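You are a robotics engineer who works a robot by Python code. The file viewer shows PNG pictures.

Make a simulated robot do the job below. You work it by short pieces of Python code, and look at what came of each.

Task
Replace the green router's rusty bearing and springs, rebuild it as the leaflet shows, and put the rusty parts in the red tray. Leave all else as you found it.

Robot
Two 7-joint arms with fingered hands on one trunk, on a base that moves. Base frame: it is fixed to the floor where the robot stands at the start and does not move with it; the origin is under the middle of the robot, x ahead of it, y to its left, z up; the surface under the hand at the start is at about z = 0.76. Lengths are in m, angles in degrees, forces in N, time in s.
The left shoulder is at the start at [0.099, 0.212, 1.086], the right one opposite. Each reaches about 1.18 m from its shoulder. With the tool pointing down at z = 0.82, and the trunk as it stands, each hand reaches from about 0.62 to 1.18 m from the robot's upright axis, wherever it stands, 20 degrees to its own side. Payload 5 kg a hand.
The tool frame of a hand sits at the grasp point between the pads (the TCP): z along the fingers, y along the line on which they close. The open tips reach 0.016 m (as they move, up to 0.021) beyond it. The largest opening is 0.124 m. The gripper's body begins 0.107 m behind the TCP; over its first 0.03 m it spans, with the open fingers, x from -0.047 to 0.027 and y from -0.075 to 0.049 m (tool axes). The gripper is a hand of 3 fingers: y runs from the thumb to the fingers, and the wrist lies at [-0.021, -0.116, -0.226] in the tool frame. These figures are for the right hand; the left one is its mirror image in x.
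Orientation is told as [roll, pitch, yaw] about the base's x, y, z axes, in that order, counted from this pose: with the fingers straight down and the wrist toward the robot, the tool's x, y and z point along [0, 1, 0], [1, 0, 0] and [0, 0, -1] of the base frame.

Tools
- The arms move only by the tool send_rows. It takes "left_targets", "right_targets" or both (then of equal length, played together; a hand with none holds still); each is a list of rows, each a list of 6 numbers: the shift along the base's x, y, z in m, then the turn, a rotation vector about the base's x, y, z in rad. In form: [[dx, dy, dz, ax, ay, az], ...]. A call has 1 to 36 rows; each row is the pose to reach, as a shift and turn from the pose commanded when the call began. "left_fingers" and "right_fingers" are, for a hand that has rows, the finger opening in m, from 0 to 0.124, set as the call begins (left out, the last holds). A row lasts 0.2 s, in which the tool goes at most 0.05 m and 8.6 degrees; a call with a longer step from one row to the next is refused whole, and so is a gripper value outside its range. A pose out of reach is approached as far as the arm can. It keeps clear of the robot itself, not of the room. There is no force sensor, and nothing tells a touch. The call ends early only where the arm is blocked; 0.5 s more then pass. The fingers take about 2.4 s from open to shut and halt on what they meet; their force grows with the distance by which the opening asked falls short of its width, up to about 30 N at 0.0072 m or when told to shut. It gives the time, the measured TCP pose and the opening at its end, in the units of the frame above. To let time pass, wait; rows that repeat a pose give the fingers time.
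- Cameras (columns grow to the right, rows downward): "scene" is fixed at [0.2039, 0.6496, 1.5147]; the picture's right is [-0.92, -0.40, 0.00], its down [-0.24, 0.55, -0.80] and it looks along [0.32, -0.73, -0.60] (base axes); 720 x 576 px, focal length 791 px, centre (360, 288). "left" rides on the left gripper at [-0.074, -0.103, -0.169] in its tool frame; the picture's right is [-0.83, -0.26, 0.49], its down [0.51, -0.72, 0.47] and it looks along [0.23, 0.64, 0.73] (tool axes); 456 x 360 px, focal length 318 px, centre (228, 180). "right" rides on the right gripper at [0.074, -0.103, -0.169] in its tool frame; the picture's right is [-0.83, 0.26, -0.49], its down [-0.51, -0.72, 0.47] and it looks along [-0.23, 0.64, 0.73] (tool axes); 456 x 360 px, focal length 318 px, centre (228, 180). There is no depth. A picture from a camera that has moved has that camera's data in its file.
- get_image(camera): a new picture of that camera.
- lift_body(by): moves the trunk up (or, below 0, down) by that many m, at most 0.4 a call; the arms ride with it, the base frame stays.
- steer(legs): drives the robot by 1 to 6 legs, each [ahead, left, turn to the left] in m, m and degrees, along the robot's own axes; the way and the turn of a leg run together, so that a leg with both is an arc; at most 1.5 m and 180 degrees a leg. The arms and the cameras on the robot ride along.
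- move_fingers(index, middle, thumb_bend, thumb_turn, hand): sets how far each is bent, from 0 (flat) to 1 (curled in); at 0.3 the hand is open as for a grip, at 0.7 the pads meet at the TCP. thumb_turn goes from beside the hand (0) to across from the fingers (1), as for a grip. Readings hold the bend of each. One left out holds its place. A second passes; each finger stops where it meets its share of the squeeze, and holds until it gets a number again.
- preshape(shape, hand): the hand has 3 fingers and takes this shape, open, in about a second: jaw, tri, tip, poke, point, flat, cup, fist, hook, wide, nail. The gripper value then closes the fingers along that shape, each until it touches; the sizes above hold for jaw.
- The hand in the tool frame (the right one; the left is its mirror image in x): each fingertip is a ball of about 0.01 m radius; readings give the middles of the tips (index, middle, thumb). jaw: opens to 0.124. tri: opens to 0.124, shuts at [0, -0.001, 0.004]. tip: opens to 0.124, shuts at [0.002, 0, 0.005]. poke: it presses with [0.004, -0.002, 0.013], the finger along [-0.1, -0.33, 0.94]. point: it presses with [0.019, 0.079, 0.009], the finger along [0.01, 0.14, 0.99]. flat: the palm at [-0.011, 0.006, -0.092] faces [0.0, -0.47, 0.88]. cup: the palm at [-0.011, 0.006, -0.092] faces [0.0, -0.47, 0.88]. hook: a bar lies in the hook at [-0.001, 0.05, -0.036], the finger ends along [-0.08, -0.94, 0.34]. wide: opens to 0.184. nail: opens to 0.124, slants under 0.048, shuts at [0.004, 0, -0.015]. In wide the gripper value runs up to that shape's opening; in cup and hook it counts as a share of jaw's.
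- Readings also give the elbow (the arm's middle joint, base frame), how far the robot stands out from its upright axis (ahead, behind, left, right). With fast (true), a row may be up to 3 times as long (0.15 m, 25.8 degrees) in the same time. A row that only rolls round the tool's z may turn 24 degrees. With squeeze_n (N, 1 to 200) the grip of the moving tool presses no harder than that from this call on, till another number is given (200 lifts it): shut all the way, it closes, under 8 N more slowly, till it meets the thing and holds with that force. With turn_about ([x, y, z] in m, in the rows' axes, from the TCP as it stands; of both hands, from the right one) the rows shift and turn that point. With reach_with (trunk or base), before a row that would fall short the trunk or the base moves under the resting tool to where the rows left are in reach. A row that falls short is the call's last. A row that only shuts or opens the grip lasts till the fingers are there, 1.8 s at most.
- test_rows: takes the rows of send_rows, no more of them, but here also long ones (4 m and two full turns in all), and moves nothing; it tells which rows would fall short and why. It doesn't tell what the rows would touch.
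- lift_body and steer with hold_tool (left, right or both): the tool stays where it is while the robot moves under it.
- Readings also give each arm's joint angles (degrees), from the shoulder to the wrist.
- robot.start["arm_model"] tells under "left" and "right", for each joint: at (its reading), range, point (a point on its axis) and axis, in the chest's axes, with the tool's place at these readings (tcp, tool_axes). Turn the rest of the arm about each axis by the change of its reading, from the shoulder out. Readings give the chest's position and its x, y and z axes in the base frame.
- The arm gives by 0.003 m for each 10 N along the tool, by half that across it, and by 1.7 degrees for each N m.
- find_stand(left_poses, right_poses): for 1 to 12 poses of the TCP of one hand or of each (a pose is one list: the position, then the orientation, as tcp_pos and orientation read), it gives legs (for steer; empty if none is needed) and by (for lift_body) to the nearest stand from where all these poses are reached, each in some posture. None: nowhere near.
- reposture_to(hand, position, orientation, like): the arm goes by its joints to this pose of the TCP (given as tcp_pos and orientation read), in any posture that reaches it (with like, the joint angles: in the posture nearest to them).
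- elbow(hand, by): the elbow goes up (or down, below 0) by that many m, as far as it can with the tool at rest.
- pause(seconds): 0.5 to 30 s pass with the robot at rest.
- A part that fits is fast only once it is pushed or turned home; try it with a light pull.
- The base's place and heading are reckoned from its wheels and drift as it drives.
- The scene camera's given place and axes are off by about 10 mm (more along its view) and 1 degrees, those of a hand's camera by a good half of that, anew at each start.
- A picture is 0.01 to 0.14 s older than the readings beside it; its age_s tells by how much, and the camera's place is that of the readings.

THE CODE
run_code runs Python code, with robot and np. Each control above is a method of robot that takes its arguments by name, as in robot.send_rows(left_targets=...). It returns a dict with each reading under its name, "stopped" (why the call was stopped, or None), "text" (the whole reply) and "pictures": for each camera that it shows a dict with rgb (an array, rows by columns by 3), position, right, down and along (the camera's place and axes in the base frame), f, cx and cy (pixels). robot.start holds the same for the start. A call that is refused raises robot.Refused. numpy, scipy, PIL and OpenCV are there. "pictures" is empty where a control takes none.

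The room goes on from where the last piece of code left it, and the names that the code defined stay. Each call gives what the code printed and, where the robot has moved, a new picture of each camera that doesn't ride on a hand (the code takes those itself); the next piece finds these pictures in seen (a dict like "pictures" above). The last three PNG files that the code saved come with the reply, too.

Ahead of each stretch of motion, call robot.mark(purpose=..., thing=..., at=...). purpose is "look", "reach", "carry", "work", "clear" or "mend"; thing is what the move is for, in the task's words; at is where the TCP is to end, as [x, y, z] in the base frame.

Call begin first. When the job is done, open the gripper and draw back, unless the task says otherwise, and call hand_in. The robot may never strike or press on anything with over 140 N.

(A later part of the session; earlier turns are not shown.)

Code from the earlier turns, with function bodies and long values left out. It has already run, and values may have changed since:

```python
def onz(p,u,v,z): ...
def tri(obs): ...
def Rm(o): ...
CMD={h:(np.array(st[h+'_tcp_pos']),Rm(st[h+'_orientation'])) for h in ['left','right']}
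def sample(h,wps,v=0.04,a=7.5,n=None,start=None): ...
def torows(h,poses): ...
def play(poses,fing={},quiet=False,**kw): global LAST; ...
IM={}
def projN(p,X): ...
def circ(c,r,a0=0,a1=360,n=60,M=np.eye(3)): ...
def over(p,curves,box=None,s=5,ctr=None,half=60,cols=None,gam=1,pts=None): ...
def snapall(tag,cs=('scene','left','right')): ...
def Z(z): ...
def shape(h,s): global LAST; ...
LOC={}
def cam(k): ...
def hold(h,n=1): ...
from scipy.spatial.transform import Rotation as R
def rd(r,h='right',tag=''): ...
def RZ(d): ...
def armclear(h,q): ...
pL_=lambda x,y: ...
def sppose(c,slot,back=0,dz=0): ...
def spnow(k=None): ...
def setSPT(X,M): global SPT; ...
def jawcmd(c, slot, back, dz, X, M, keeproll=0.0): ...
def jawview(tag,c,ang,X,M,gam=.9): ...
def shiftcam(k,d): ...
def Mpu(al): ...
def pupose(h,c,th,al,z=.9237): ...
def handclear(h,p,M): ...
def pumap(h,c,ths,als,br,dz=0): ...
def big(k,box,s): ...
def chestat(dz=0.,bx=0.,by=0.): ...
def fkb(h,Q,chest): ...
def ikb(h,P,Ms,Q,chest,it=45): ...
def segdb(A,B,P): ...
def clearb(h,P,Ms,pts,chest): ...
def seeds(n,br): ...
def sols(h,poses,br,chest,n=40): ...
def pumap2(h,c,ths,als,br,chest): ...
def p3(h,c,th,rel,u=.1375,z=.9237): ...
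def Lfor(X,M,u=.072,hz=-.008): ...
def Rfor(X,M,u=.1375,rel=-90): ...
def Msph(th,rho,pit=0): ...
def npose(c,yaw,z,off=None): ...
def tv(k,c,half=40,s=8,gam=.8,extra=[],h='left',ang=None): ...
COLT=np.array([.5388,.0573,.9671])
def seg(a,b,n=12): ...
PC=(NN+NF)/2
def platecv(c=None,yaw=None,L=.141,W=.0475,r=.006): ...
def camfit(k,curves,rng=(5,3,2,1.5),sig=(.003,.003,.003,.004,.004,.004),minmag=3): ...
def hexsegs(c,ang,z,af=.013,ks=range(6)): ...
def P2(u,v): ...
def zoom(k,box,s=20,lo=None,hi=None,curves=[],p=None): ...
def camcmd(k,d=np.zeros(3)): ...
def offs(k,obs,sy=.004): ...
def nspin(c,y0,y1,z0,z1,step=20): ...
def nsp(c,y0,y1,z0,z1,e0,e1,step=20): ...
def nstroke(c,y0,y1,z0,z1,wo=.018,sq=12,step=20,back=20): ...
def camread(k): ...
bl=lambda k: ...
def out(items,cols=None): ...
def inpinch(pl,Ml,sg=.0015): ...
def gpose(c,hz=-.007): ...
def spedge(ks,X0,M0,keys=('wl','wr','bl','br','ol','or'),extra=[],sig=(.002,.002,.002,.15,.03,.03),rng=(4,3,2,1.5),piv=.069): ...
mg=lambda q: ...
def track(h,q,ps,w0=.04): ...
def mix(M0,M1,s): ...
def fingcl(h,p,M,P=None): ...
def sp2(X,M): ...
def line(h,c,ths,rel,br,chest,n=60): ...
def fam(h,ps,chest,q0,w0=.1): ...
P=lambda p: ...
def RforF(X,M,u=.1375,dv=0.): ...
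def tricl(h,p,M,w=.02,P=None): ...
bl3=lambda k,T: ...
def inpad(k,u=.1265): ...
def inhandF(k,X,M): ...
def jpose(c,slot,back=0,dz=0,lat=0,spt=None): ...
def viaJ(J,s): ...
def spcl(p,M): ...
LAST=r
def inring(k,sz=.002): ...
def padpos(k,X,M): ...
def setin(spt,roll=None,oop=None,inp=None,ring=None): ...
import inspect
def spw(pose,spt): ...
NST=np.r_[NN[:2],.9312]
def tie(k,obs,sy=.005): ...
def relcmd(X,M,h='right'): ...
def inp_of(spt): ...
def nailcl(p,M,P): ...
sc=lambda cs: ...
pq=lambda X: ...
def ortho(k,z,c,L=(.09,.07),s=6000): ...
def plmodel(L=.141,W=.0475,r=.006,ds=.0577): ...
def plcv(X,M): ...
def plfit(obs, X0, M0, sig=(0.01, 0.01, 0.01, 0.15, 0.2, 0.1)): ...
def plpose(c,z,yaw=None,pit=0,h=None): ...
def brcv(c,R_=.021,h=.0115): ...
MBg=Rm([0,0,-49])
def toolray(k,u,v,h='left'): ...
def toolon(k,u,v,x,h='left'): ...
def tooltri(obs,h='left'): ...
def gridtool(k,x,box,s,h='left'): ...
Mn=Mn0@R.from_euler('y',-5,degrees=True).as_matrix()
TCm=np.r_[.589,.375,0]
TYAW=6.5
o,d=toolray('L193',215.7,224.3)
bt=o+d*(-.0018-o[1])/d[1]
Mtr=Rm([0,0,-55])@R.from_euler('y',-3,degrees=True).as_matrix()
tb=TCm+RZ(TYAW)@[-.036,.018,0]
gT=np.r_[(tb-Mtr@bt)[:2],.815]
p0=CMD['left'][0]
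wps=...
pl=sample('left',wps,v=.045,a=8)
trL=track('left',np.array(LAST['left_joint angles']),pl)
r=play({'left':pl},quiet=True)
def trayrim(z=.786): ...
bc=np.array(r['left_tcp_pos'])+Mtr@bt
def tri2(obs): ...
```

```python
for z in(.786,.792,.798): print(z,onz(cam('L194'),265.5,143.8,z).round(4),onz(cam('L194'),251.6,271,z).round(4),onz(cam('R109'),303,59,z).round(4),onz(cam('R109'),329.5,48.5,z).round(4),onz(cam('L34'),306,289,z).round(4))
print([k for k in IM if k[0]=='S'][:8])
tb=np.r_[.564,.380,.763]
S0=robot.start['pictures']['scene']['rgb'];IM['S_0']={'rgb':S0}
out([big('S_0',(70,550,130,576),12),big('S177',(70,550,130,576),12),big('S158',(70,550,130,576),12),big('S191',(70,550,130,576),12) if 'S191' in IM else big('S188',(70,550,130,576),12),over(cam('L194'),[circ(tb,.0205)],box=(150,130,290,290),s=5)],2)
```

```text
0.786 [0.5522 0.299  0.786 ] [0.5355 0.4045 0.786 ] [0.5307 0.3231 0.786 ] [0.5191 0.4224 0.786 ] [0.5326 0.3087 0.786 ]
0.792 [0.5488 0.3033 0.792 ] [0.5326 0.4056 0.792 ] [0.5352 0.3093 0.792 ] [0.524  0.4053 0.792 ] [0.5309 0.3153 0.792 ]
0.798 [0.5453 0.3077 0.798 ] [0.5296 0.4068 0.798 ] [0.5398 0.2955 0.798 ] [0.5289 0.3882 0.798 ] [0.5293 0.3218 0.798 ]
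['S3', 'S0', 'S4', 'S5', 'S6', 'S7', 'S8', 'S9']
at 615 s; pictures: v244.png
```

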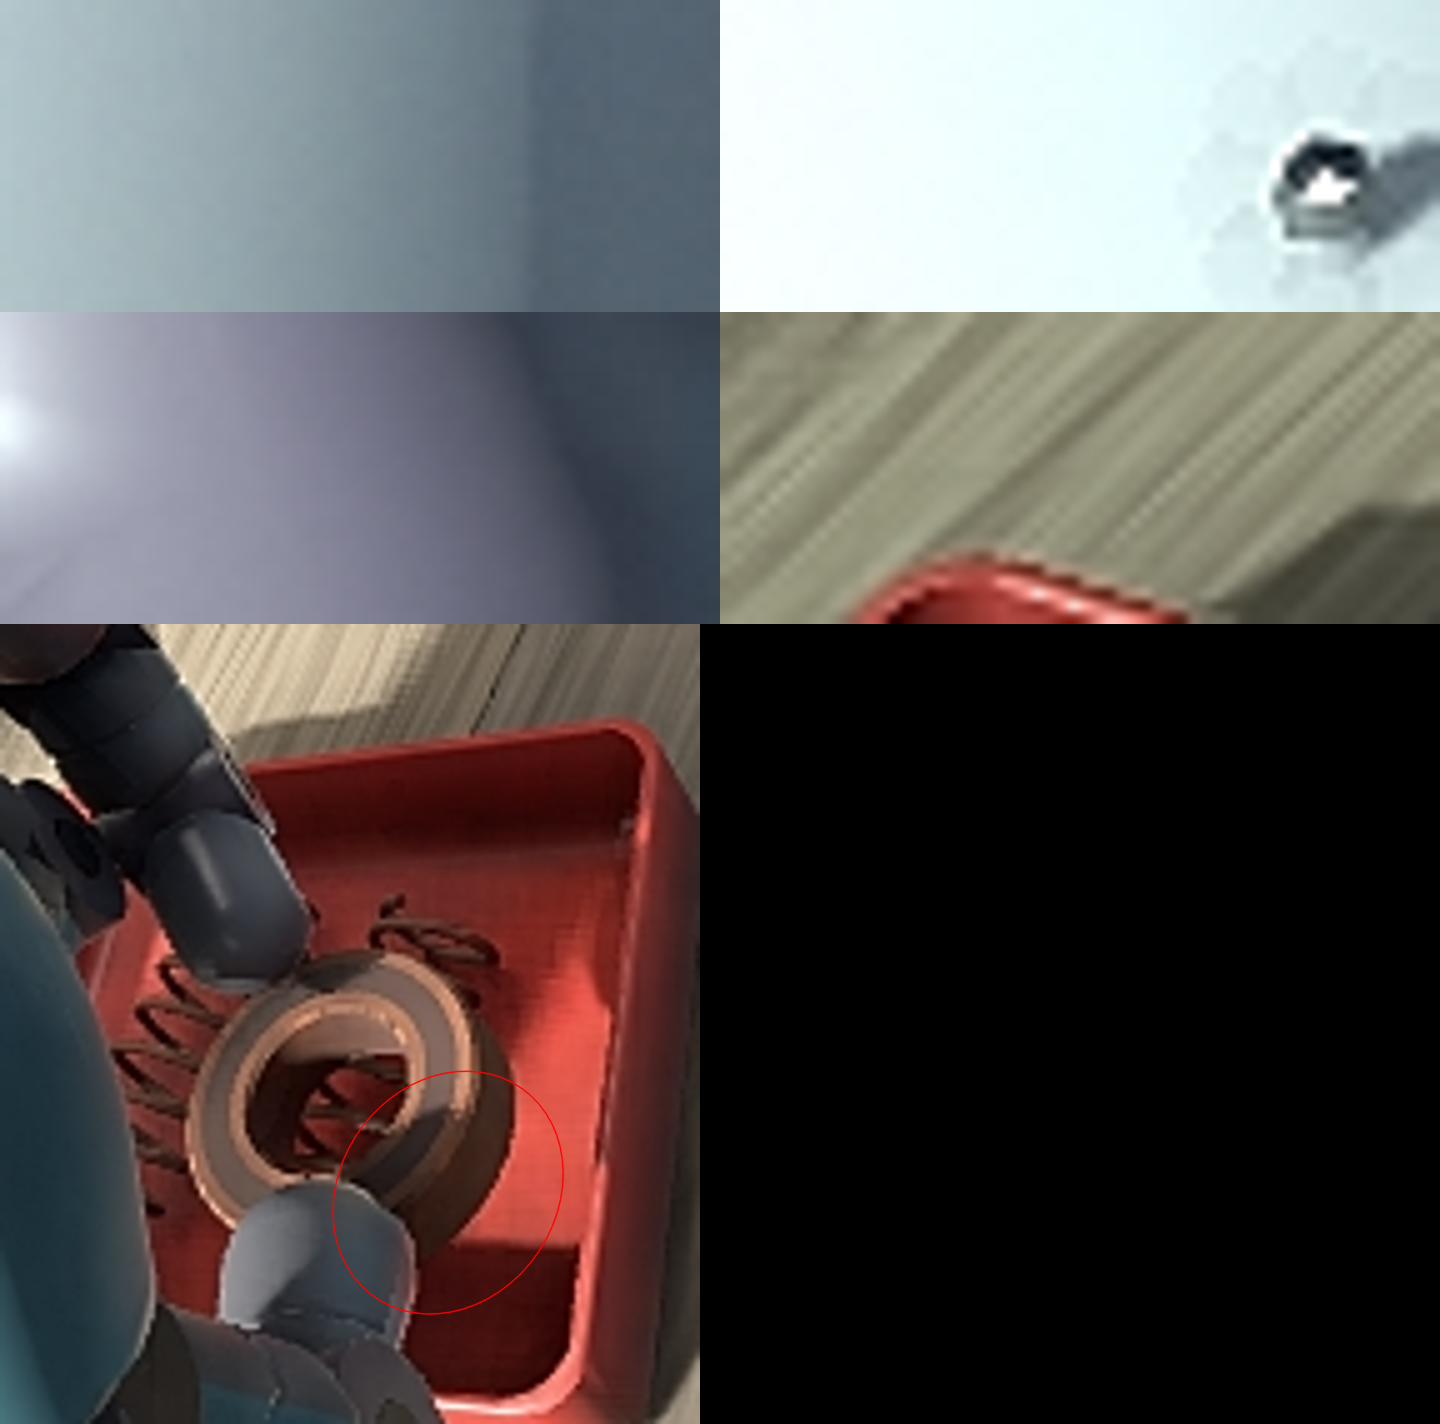

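```python
Mt2=Rm([0,0,-60]);tb=np.r_[.565,.371,0];gT2=np.r_[(tb-Mt2@bt)[:2]+[.0016,.0013],.785]
r=play({'left':[(np.r_[gT2[:2],.808],Mt2),(gT2+Z(.009),Mt2),(gT2,Mt2)]},quiet=True);rd(r,'left')
robot.mark(purpose='clear',thing='rusty bearing (let go in the red tray)',at=[float(x) for x in gT2+Z(.06)])
r=play({'left':hold('left')+[(gT2+Z(d),Mt2) for d in(.008,.03,.06)]},{'left':.046},quiet=True);rd(r,'left')
snapall(195,('left',));LOC['L195']=camread('L195')
out([big('L195',(0,0,456,360),3)],2)
```

```text
t 616.2 w 0.0304 [0.5723, 0.3727, 0.7903] [0.1, 0.0, -59.8] err [-1.4 -1.6  5.3] [-0.0041, 0.0245, -0.014] [-0.0032, -0.0278, -0.0155] None 
 t 618.4 w 0.0472 [0.5713, 0.3747, 0.8462] [0.0, 0.2, -59.8] err [-2.4  0.4  1.2] [-0.0024, 0.0327, -0.0134] [-0.0029, -0.0335, -0.0162] None
at 618 s; pictures: scene, v245.png
```

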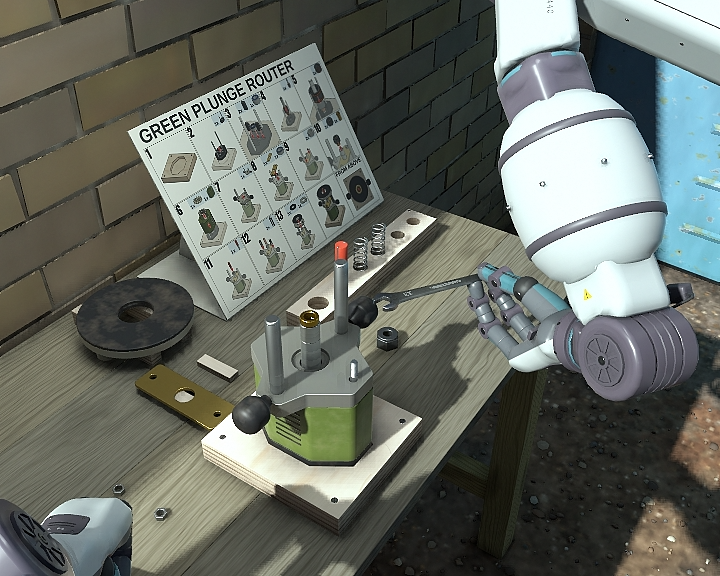

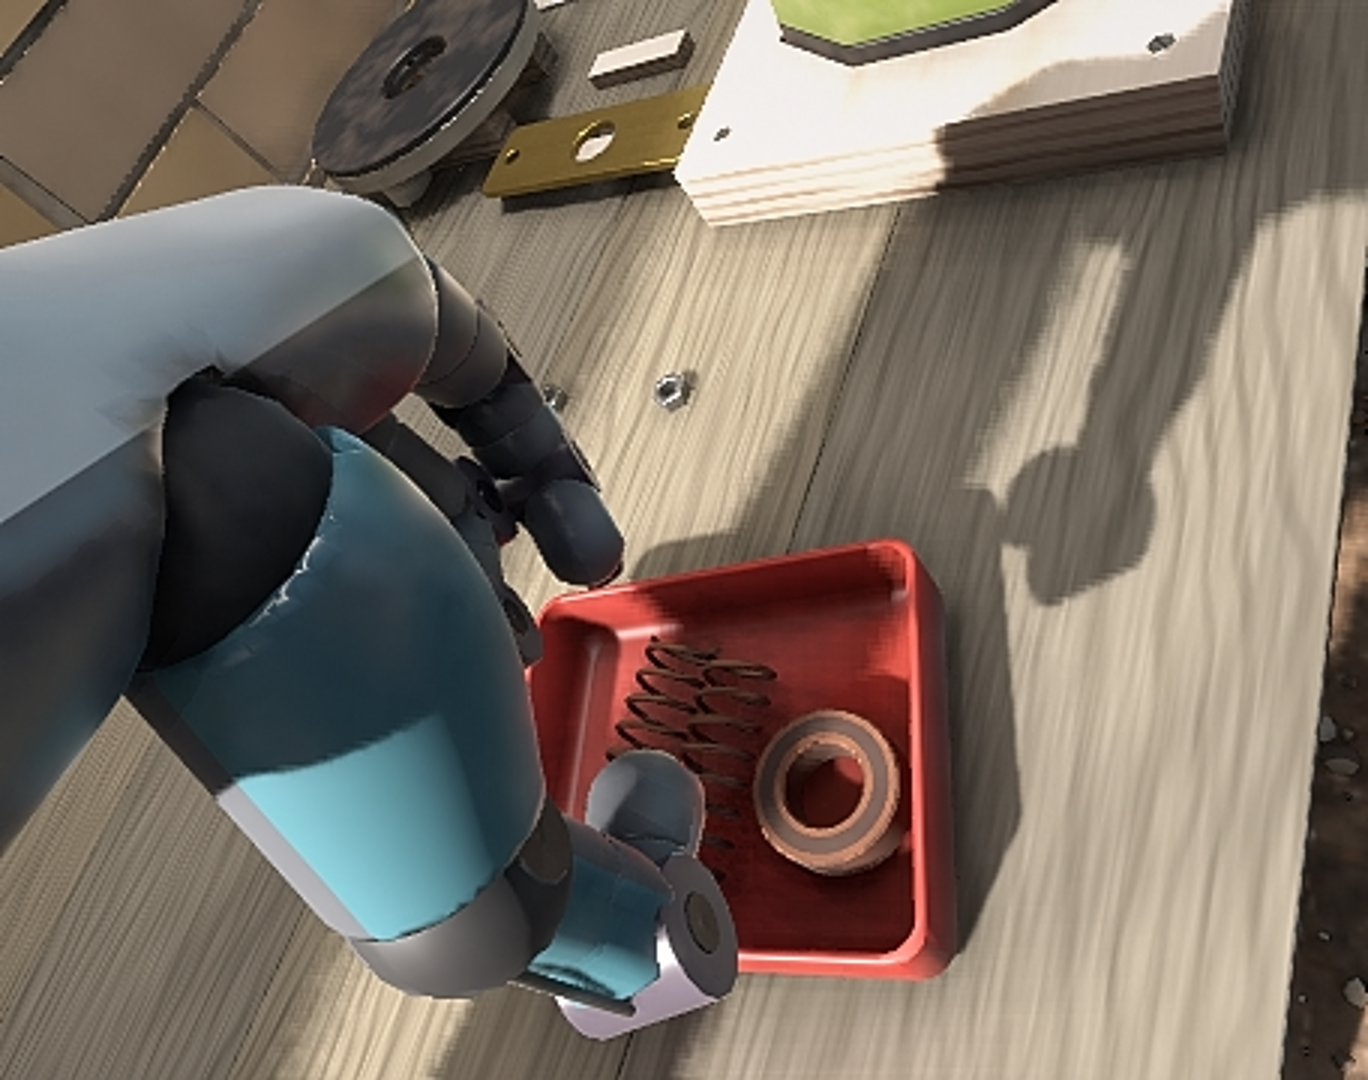

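```python
NB=np.r_[.794,.341,.774];gNB=np.r_[(NB-.0017*MBg[:,1])[:2]+[.002,0],.774]
p0=CMD['left'][0]
pl=sample('left',[(np.r_[.70,.358,.85],Rm([0,0,-53])),(gNB+[-.004,0,.045],MBg),(gNB+Z(.033),MBg,.02)],v=.045)
r=robot.test_rows(left_targets=torows('left',pl+[(gNB,MBg)]));print(r['text'].split('fingertips at')[0][:300])
robot.mark(purpose='reach',thing='new bearing',at=[float(x) for x in gNB])
shape('left','tri')
r=play({'left':pl},{'left':.058},quiet=True);rd(r,'left');print(r['left_fingertips'])
snapall(196,('left','right'));LOC['L196']=camread('L196')
out([over(cam('L196'),brcv(NB,.0205,.013),box=(150,150,310,310),s=6),zoom('R196',(345,310,400,355),10)],2)
```

```text
every row is in reach
left 
left tri 0.1135 [[-0.0119, 0.0699, 0.0042], [0.0132, 0.0627, 0.0069], [-0.0005, -0.0703, 0.0025]]
 t 621.5 w 0.0574 [0.7925, 0.3421, 0.8108] [0.1, 0.0, -49.0] err [-2.4 -0.2  3.8] [-0.0122, 0.0375, 0.0046] [0.0003, -0.0402, 0.0038] None 
[[-0.0122, 0.0375, 0.0046], [0.0118, 0.0378, 0.0043], [0.0003, -0.0402, 0.0038]]
at 622 s; pictures: scene, v246.png
```

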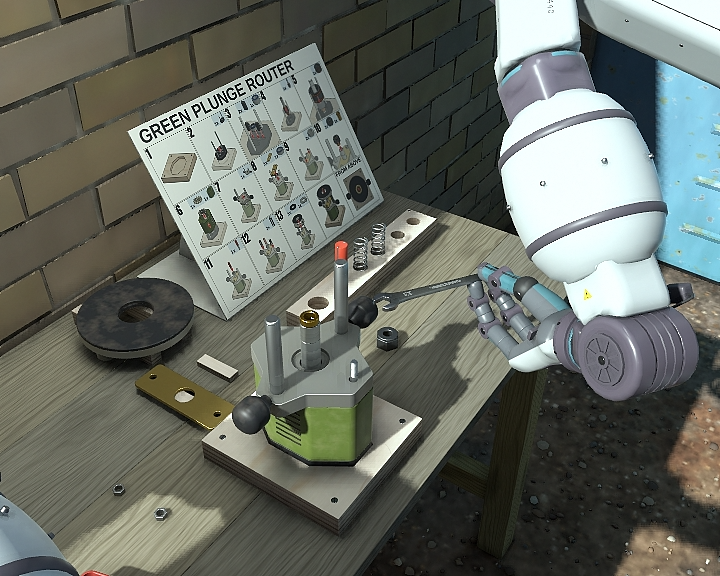

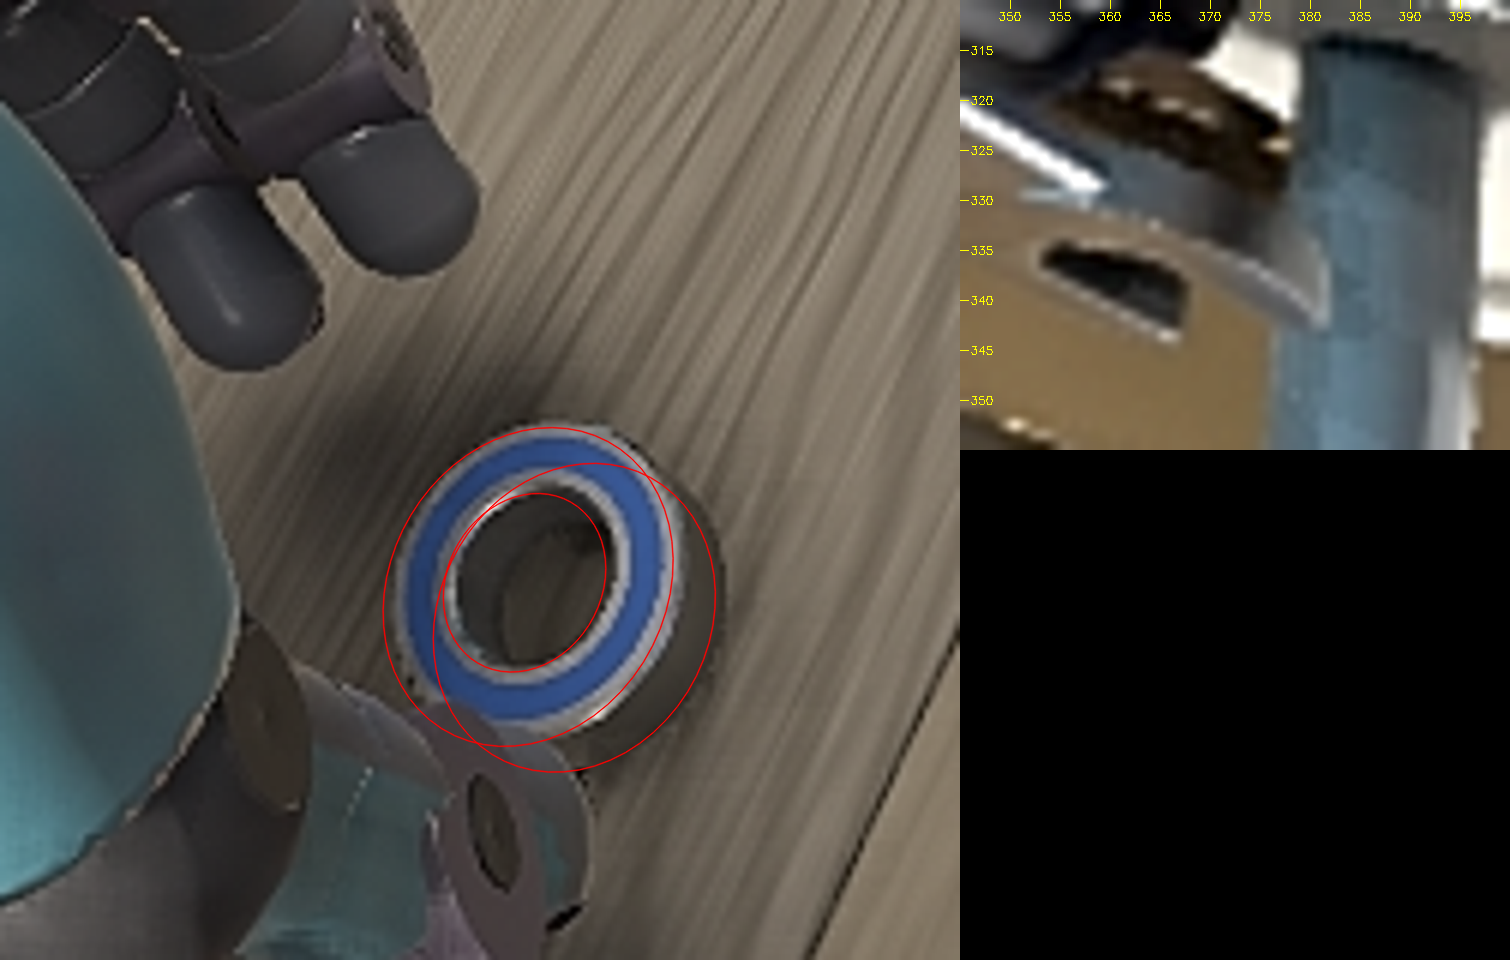

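```python
NB=onz(cam('L196'),239.5,246.3,.774);print(NB)
gNB=np.r_[(NB-.001*MBg[:,1])[:2]+[.002,0],.7725]
r=play({'left':[(gNB+Z(d),MBg) for d in(.018,.006,0)]},quiet=True);rd(r,'left')
r=play({'left':hold('left',2)},{'left':0.},quiet=True,squeeze_n=16);rd(r,'left');print(r['left_fingertips'])
robot.mark(purpose='carry',thing='new bearing onto the spindle',at=[float(PC[0]),float(PC[1]),.925])
r=play({'left':[(gNB+Z(d),MBg) for d in(.006,.016,.034)]},quiet=True);rd(r,'left');print(r['left_fingertips'])
snapall(197,('left',));LOC['L197']=camread('L197')
out([zoom('L197',(170,170,290,290),9)],2)
```

```text
[0.7922 0.3402 0.774 ]
 t 622.6 w 0.0581 [0.7931, 0.3403, 0.7763] [0.1, -0.1, -49.0] err [-0.4 -0.6  3.8] [-0.0116, 0.0389, 0.0052] [0.0003, -0.0402, 0.0038] None 
 t 623.5 w 0.0433 [0.7928, 0.3403, 0.7765] [0.1, 0.0, -49.0] err [-0.7 -0.6  4. ] [-0.0131, 0.0289, 0.0052] [0.0002, -0.034, 0.0028] None 
[[-0.0131, 0.0289, 0.0052], [0.0118, 0.0292, 0.0052], [0.0002, -0.034, 0.0028]]
 t 624.6 w 0.0252 [0.7929, 0.3415, 0.8107] [0.1, -0.1, -49.0] err [-0.6  0.6  4.2] [-0.0123, 0.0188, 0.0054] [-0.0004, -0.0237, 0.0034] None 
[[-0.0123, 0.0188, 0.0054], [0.0122, 0.0215, 0.004], [-0.0004, -0.0237, 0.0034]]
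at 625 s; pictures: scene, v247.png
```

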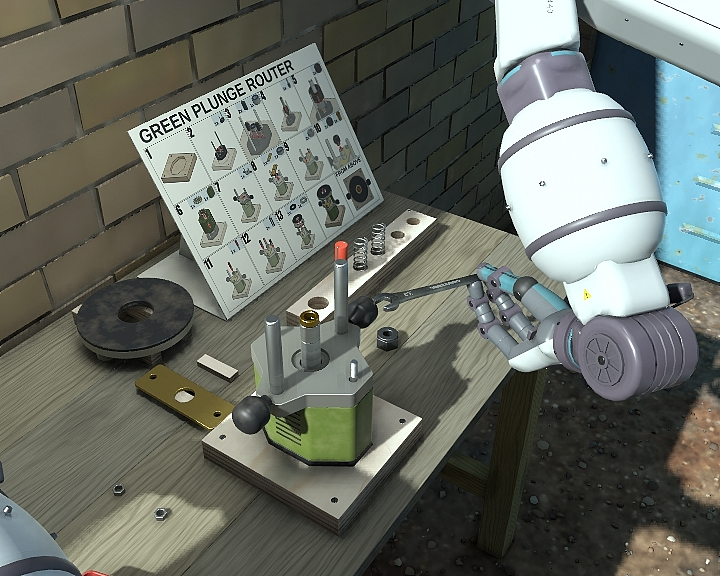

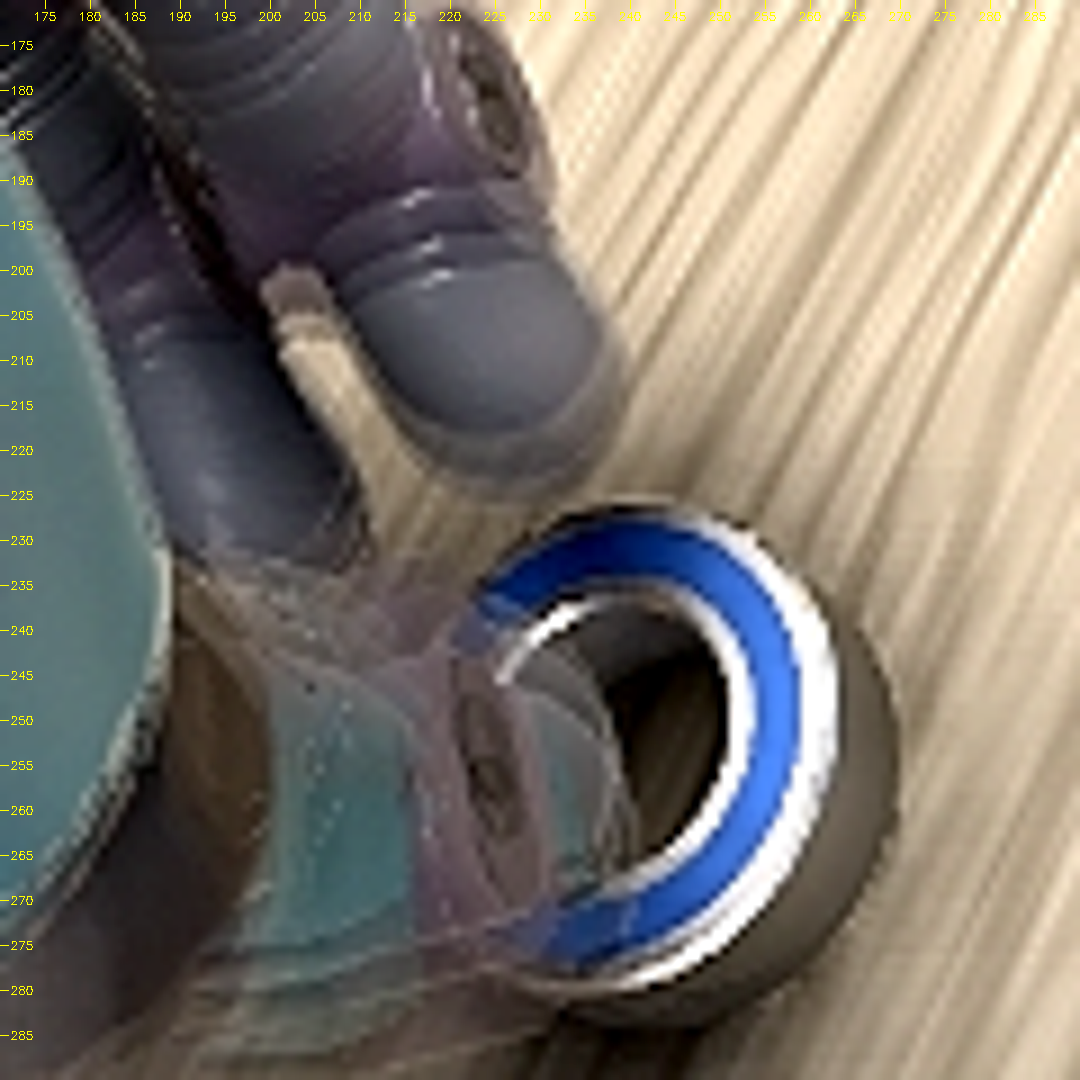

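```python
NB=onz(cam('L197'),237.9,252.6,.774);print(NB)
gNB=np.r_[(NB-.001*MBg[:,1])[:2]+[.001,0],.7735]
robot.mark(purpose='mend',thing='new bearing (grip anew)',at=[float(x) for x in gNB])
r=play({'left':hold('left')},{'left':.054},quiet=True);rd(r,'left')
if r['left_gripper_width']>.048:
    r=play({'left':[(gNB+Z(d),MBg) for d in(.018,.006,0)]},quiet=True);rd(r,'left')
    r=play({'left':hold('left',5)},{'left':0.},quiet=True,squeeze_n=18);rd(r,'left');print(r['left_fingertips'])
snapall(198,('left',));LOC['L198']=camread('L198')
out([zoom('L198',(170,170,290,290),9)],2)
```

```text
[0.792  0.3444 0.774 ]
 t 626.7 w 0.0543 [0.7931, 0.3414, 0.8104] [0.1, 0.0, -49.0] err [-0.4  0.5  3.9] [-0.0112, 0.0359, 0.0051] [0.0003, -0.0379, 0.0035] None 
 t 627.8 w 0.0546 [0.7892, 0.3456, 0.7777] [0.1, 0.0, -49.0] err [-3.1  0.4  4.2] [-0.0112, 0.0359, 0.0051] [0.0003, -0.0379, 0.0035] None 
 t 629.7 w 0.0342 [0.7887, 0.346, 0.7767] [0.1, 0.0, -49.0] err [-3.6  0.8  3.2] [-0.0136, 0.0252, 0.0039] [-0.0001, -0.0269, 0.0027] None 
[[-0.0136, 0.0252, 0.0039], [0.0122, 0.0259, 0.0037], [-0.0001, -0.0269, 0.0027]]
at 630 s; pictures: scene, v248.png
```

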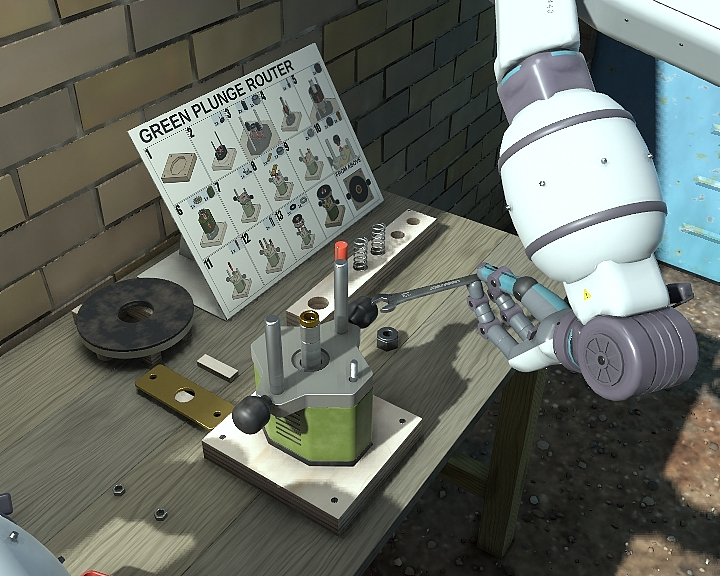

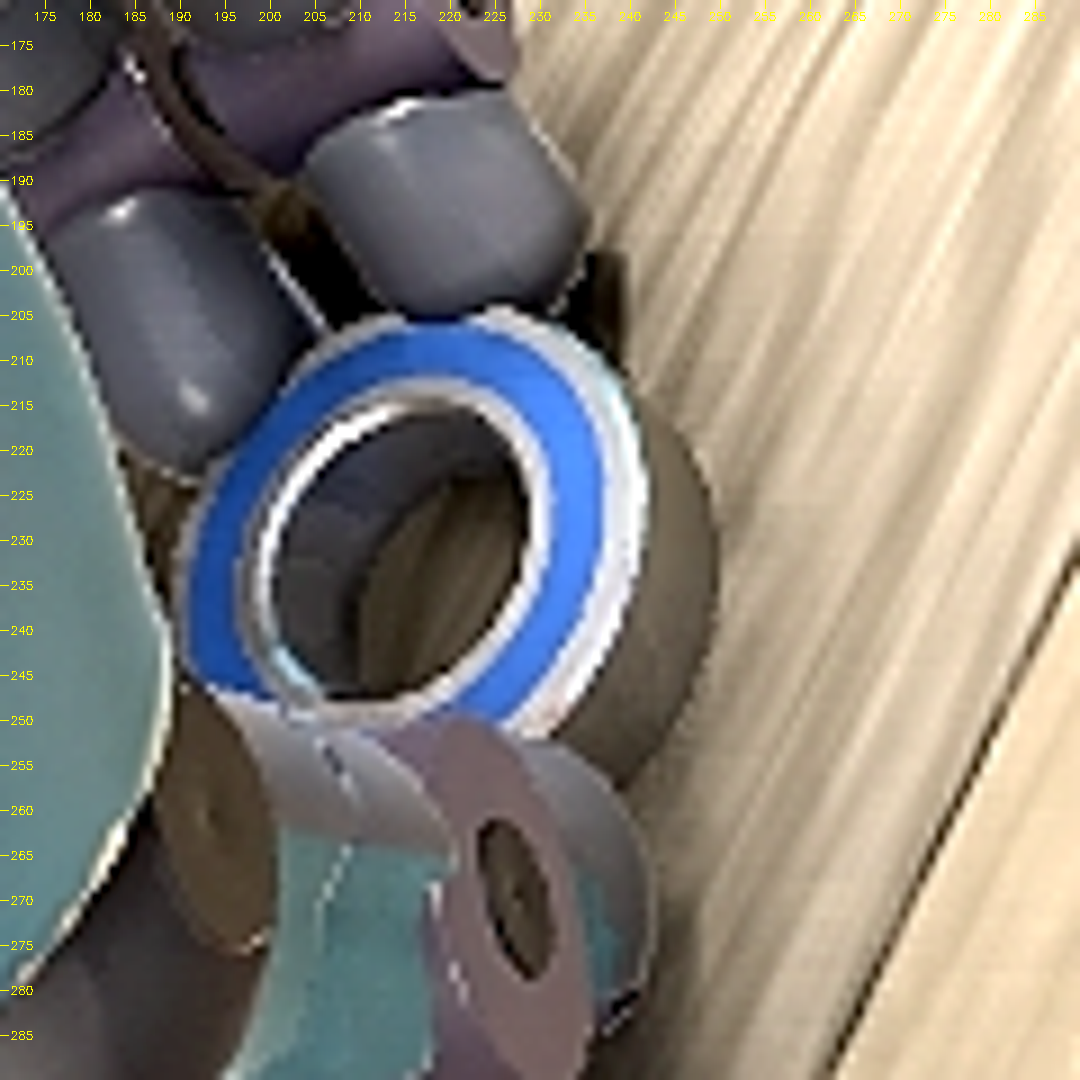

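```python
o,d=toolray('L198',214.5,231);bn=o+d*(.0027-o[2])/d[2];print(bn.round(4))
SPX=np.r_[COLT[:2]*.5+PC[:2]*.5,0]
gI=np.r_[(SPX-MBg@bn)[:2]+[.0015,0],.989]
p0=CMD['left'][0]
wps=[(p0+Z(.03),MBg,.025),(p0+[-.04,-.05,.15],MBg),(np.r_[.635,.15,1.025],MBg),(np.r_[.56,.075,1.04],MBg),(np.r_[gI[:2],1.025],MBg,.03),(gI,MBg,.025)]
pl=sample('left',wps,v=.046)
trL=track('left',np.array(LAST['left_joint angles']),pl)
print([round(tricl('left',*p,w=.04),3) for p in pl],[round(armclear('left',q),3) for q,e in trL])
r=robot.test_rows(left_targets=torows('left',pl));print(r['text'].split('fingertips at')[0][:200])
if 'every row' in r['text'] and min(tricl('left',*p,w=.04) for p in pl)>.008:
    robot.mark(purpose='carry',thing='new bearing onto the spindle',at=[float(gI[0]),float(gI[1]),.925])
    r=play({'left':pl},quiet=True);rd(r,'left');print(r['left_fingertips'])
    snapall(199,('left','right'));LOC['L199']=camread('L199')
    bc=np.array(r['left_tcp_pos'])+MBg@bn;print(bc)
    out([zoom('L199',(170,170,330,320),8,curves=[circ(bc,.0115),circ(bc-Z(.013),.0115),circ(COLT,.0105),circ(np.r_[PC[:2],.9085],.0213),circ(NST,.003)]),zoom('L199',(190,200,260,270),10)],2)
```

```text
[-0.0003  0.0014  0.0027]
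[np.float64(0.26), np.float64(0.251), np.float64(0.232), np.float64(0.214), np.float64(0.192), np.float64(0.159), np.float64(0.129), np.float64(0.109), np.float64(0.096), np.float64(0.059), np.float64(0.026), np.float64(0.027), np.float64(0.029), np.float64(0.024), np.float64(0.024)] [np.float64(0.077), np.float64(0.106), np.float64(0.146), np.float64(0.185), np.float64(0.207), np.float64(0.188), np.float64(0.167), np.float64(0.142), np.float64(0.125), np.float64(0.11), np.float64(0.1), np.float64(0.101), np.float64(0.089), np.float64(0.068), np.float64(0.059)]
every row is in reach
left 
 t 633.1 w 0.0323 [0.5385, 0.0586, 0.9911] [0.0, 0.0, -48.9] err [-1.1  0.6  2.1] [-0.0135, 0.0248, 0.005] [-0.0016, -0.0262, 0.0039] None 
[[-0.0135, 0.0248, 0.005], [0.0127, 0.0247, 0.0049], [-0.0016, -0.0262, 0.0039]]
[0.5393 0.0573 0.9884]
at 633 s; pictures: scene, v249.png
```

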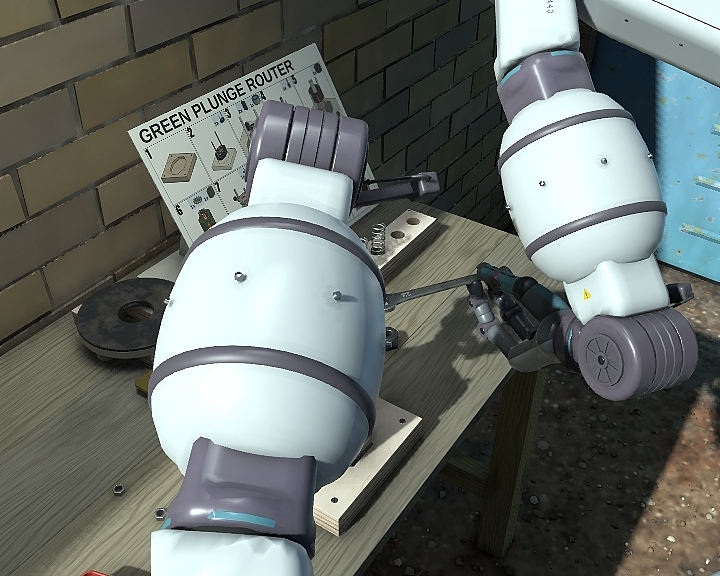

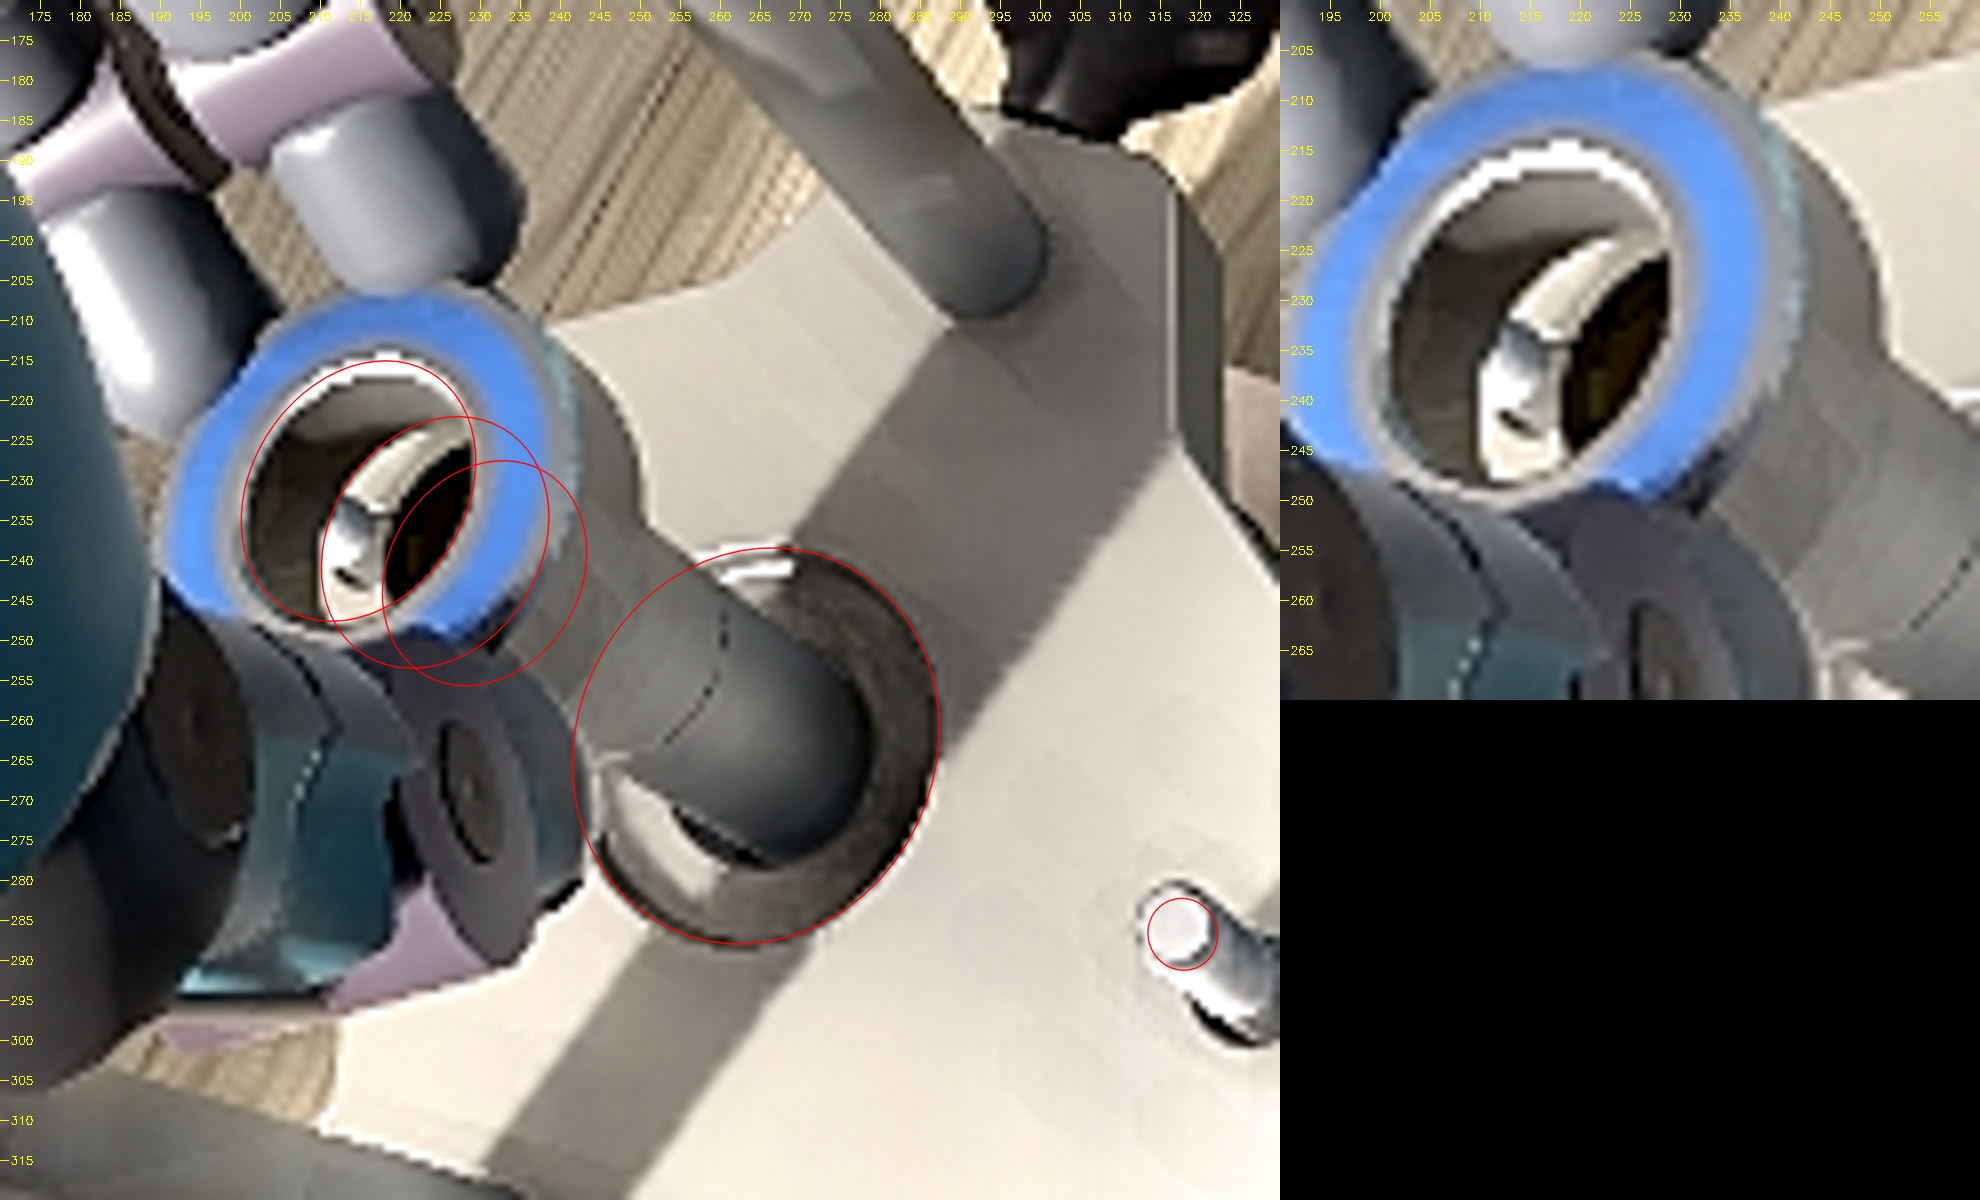

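```python
gI=gI+[-.0004,-.0017,0]
r=play({'left':[(gI-Z(d),MBg) for d in(.003,.007,.011,.015,.019)]},quiet=True);rd(r,'left');print(r['left_fingertips'])
snapall(200,('left',));LOC['L200']=camread('L200');bc=np.array(r['left_tcp_pos'])+MBg@bn
out([zoom('L200',(170,170,330,320),7,curves=[circ(bc,.0115),circ(np.r_[PC[:2],.9085],.0213)])],2)
```

```text
t 634.4 w 0.0319 [0.5363, 0.0565, 0.9735] [0.0, 0.0, -48.9] err [-2.9  0.2  3.5] [-0.0135, 0.0248, 0.005] [-0.0016, -0.0262, 0.0039] None 
[[-0.0135, 0.0248, 0.005], [0.0127, 0.0247, 0.0049], [-0.0016, -0.0262, 0.0039]]
at 634 s; pictures: scene, v250.png
```

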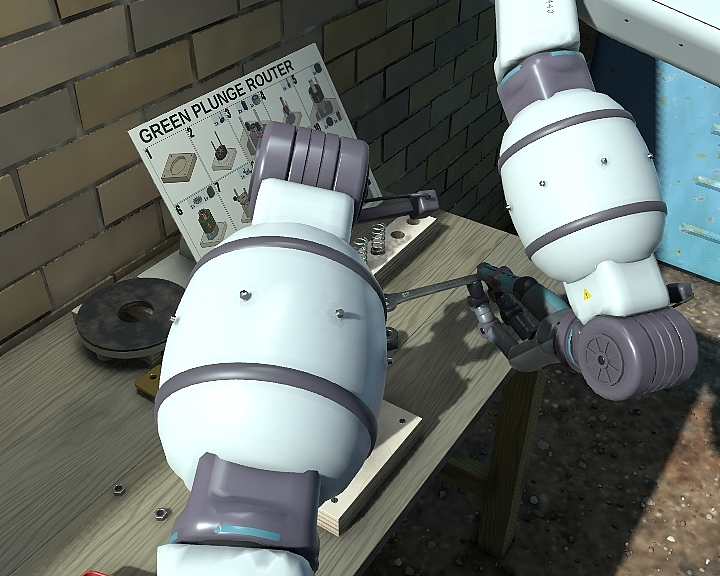

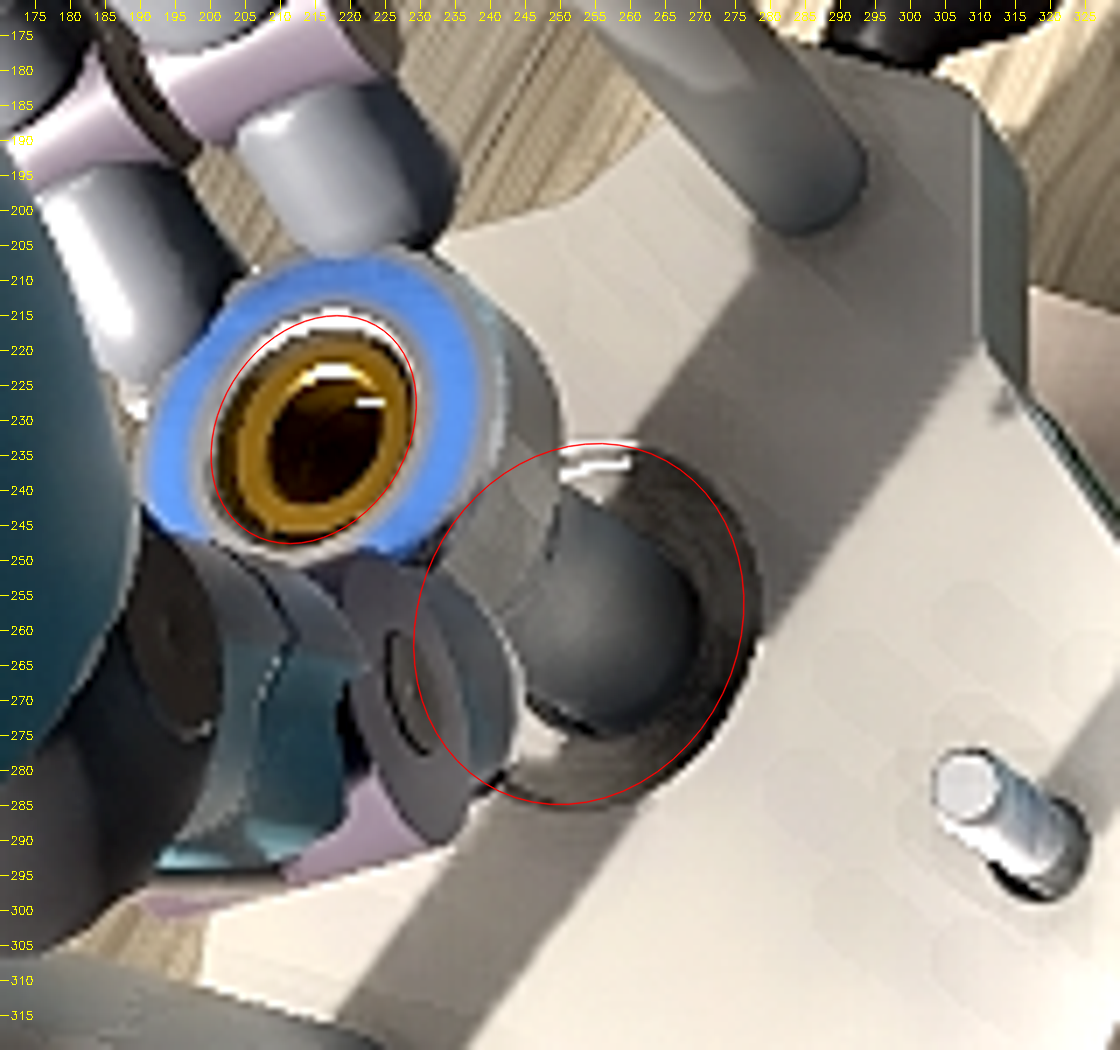

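```python
gS=np.r_[gI[:2]+[.0003,0],.9195]
r=play({'left':[(gS+Z(d),MBg) for d in(.042,.032,.022,.013,.007,.003,0)]},quiet=True);rd(r,'left');print(r['left_fingertips'])
snapall(201,('left','right'));LOC['L201']=camread('L201');bc=np.array(r['left_tcp_pos'])+MBg@bn
out([zoom('L201',(170,170,330,320),6,curves=[circ(bc,.0115),circ(np.r_[PC[:2],.9085],.0213)]),zoom('R201',(390,310,456,360),14)],2)
```

```text
t 636.1 w 0.0318 [0.5395, 0.058, 0.9232] [0.0, 0.0, -48.9] err [0.  1.7 3.7] [-0.0115, 0.0247, 0.0042] [-0.0016, -0.0262, 0.0039] None 
[[-0.0115, 0.0247, 0.0042], [0.0127, 0.0247, 0.0049], [-0.0016, -0.0262, 0.0039]]
at 636 s; pictures: scene, v251.png
```

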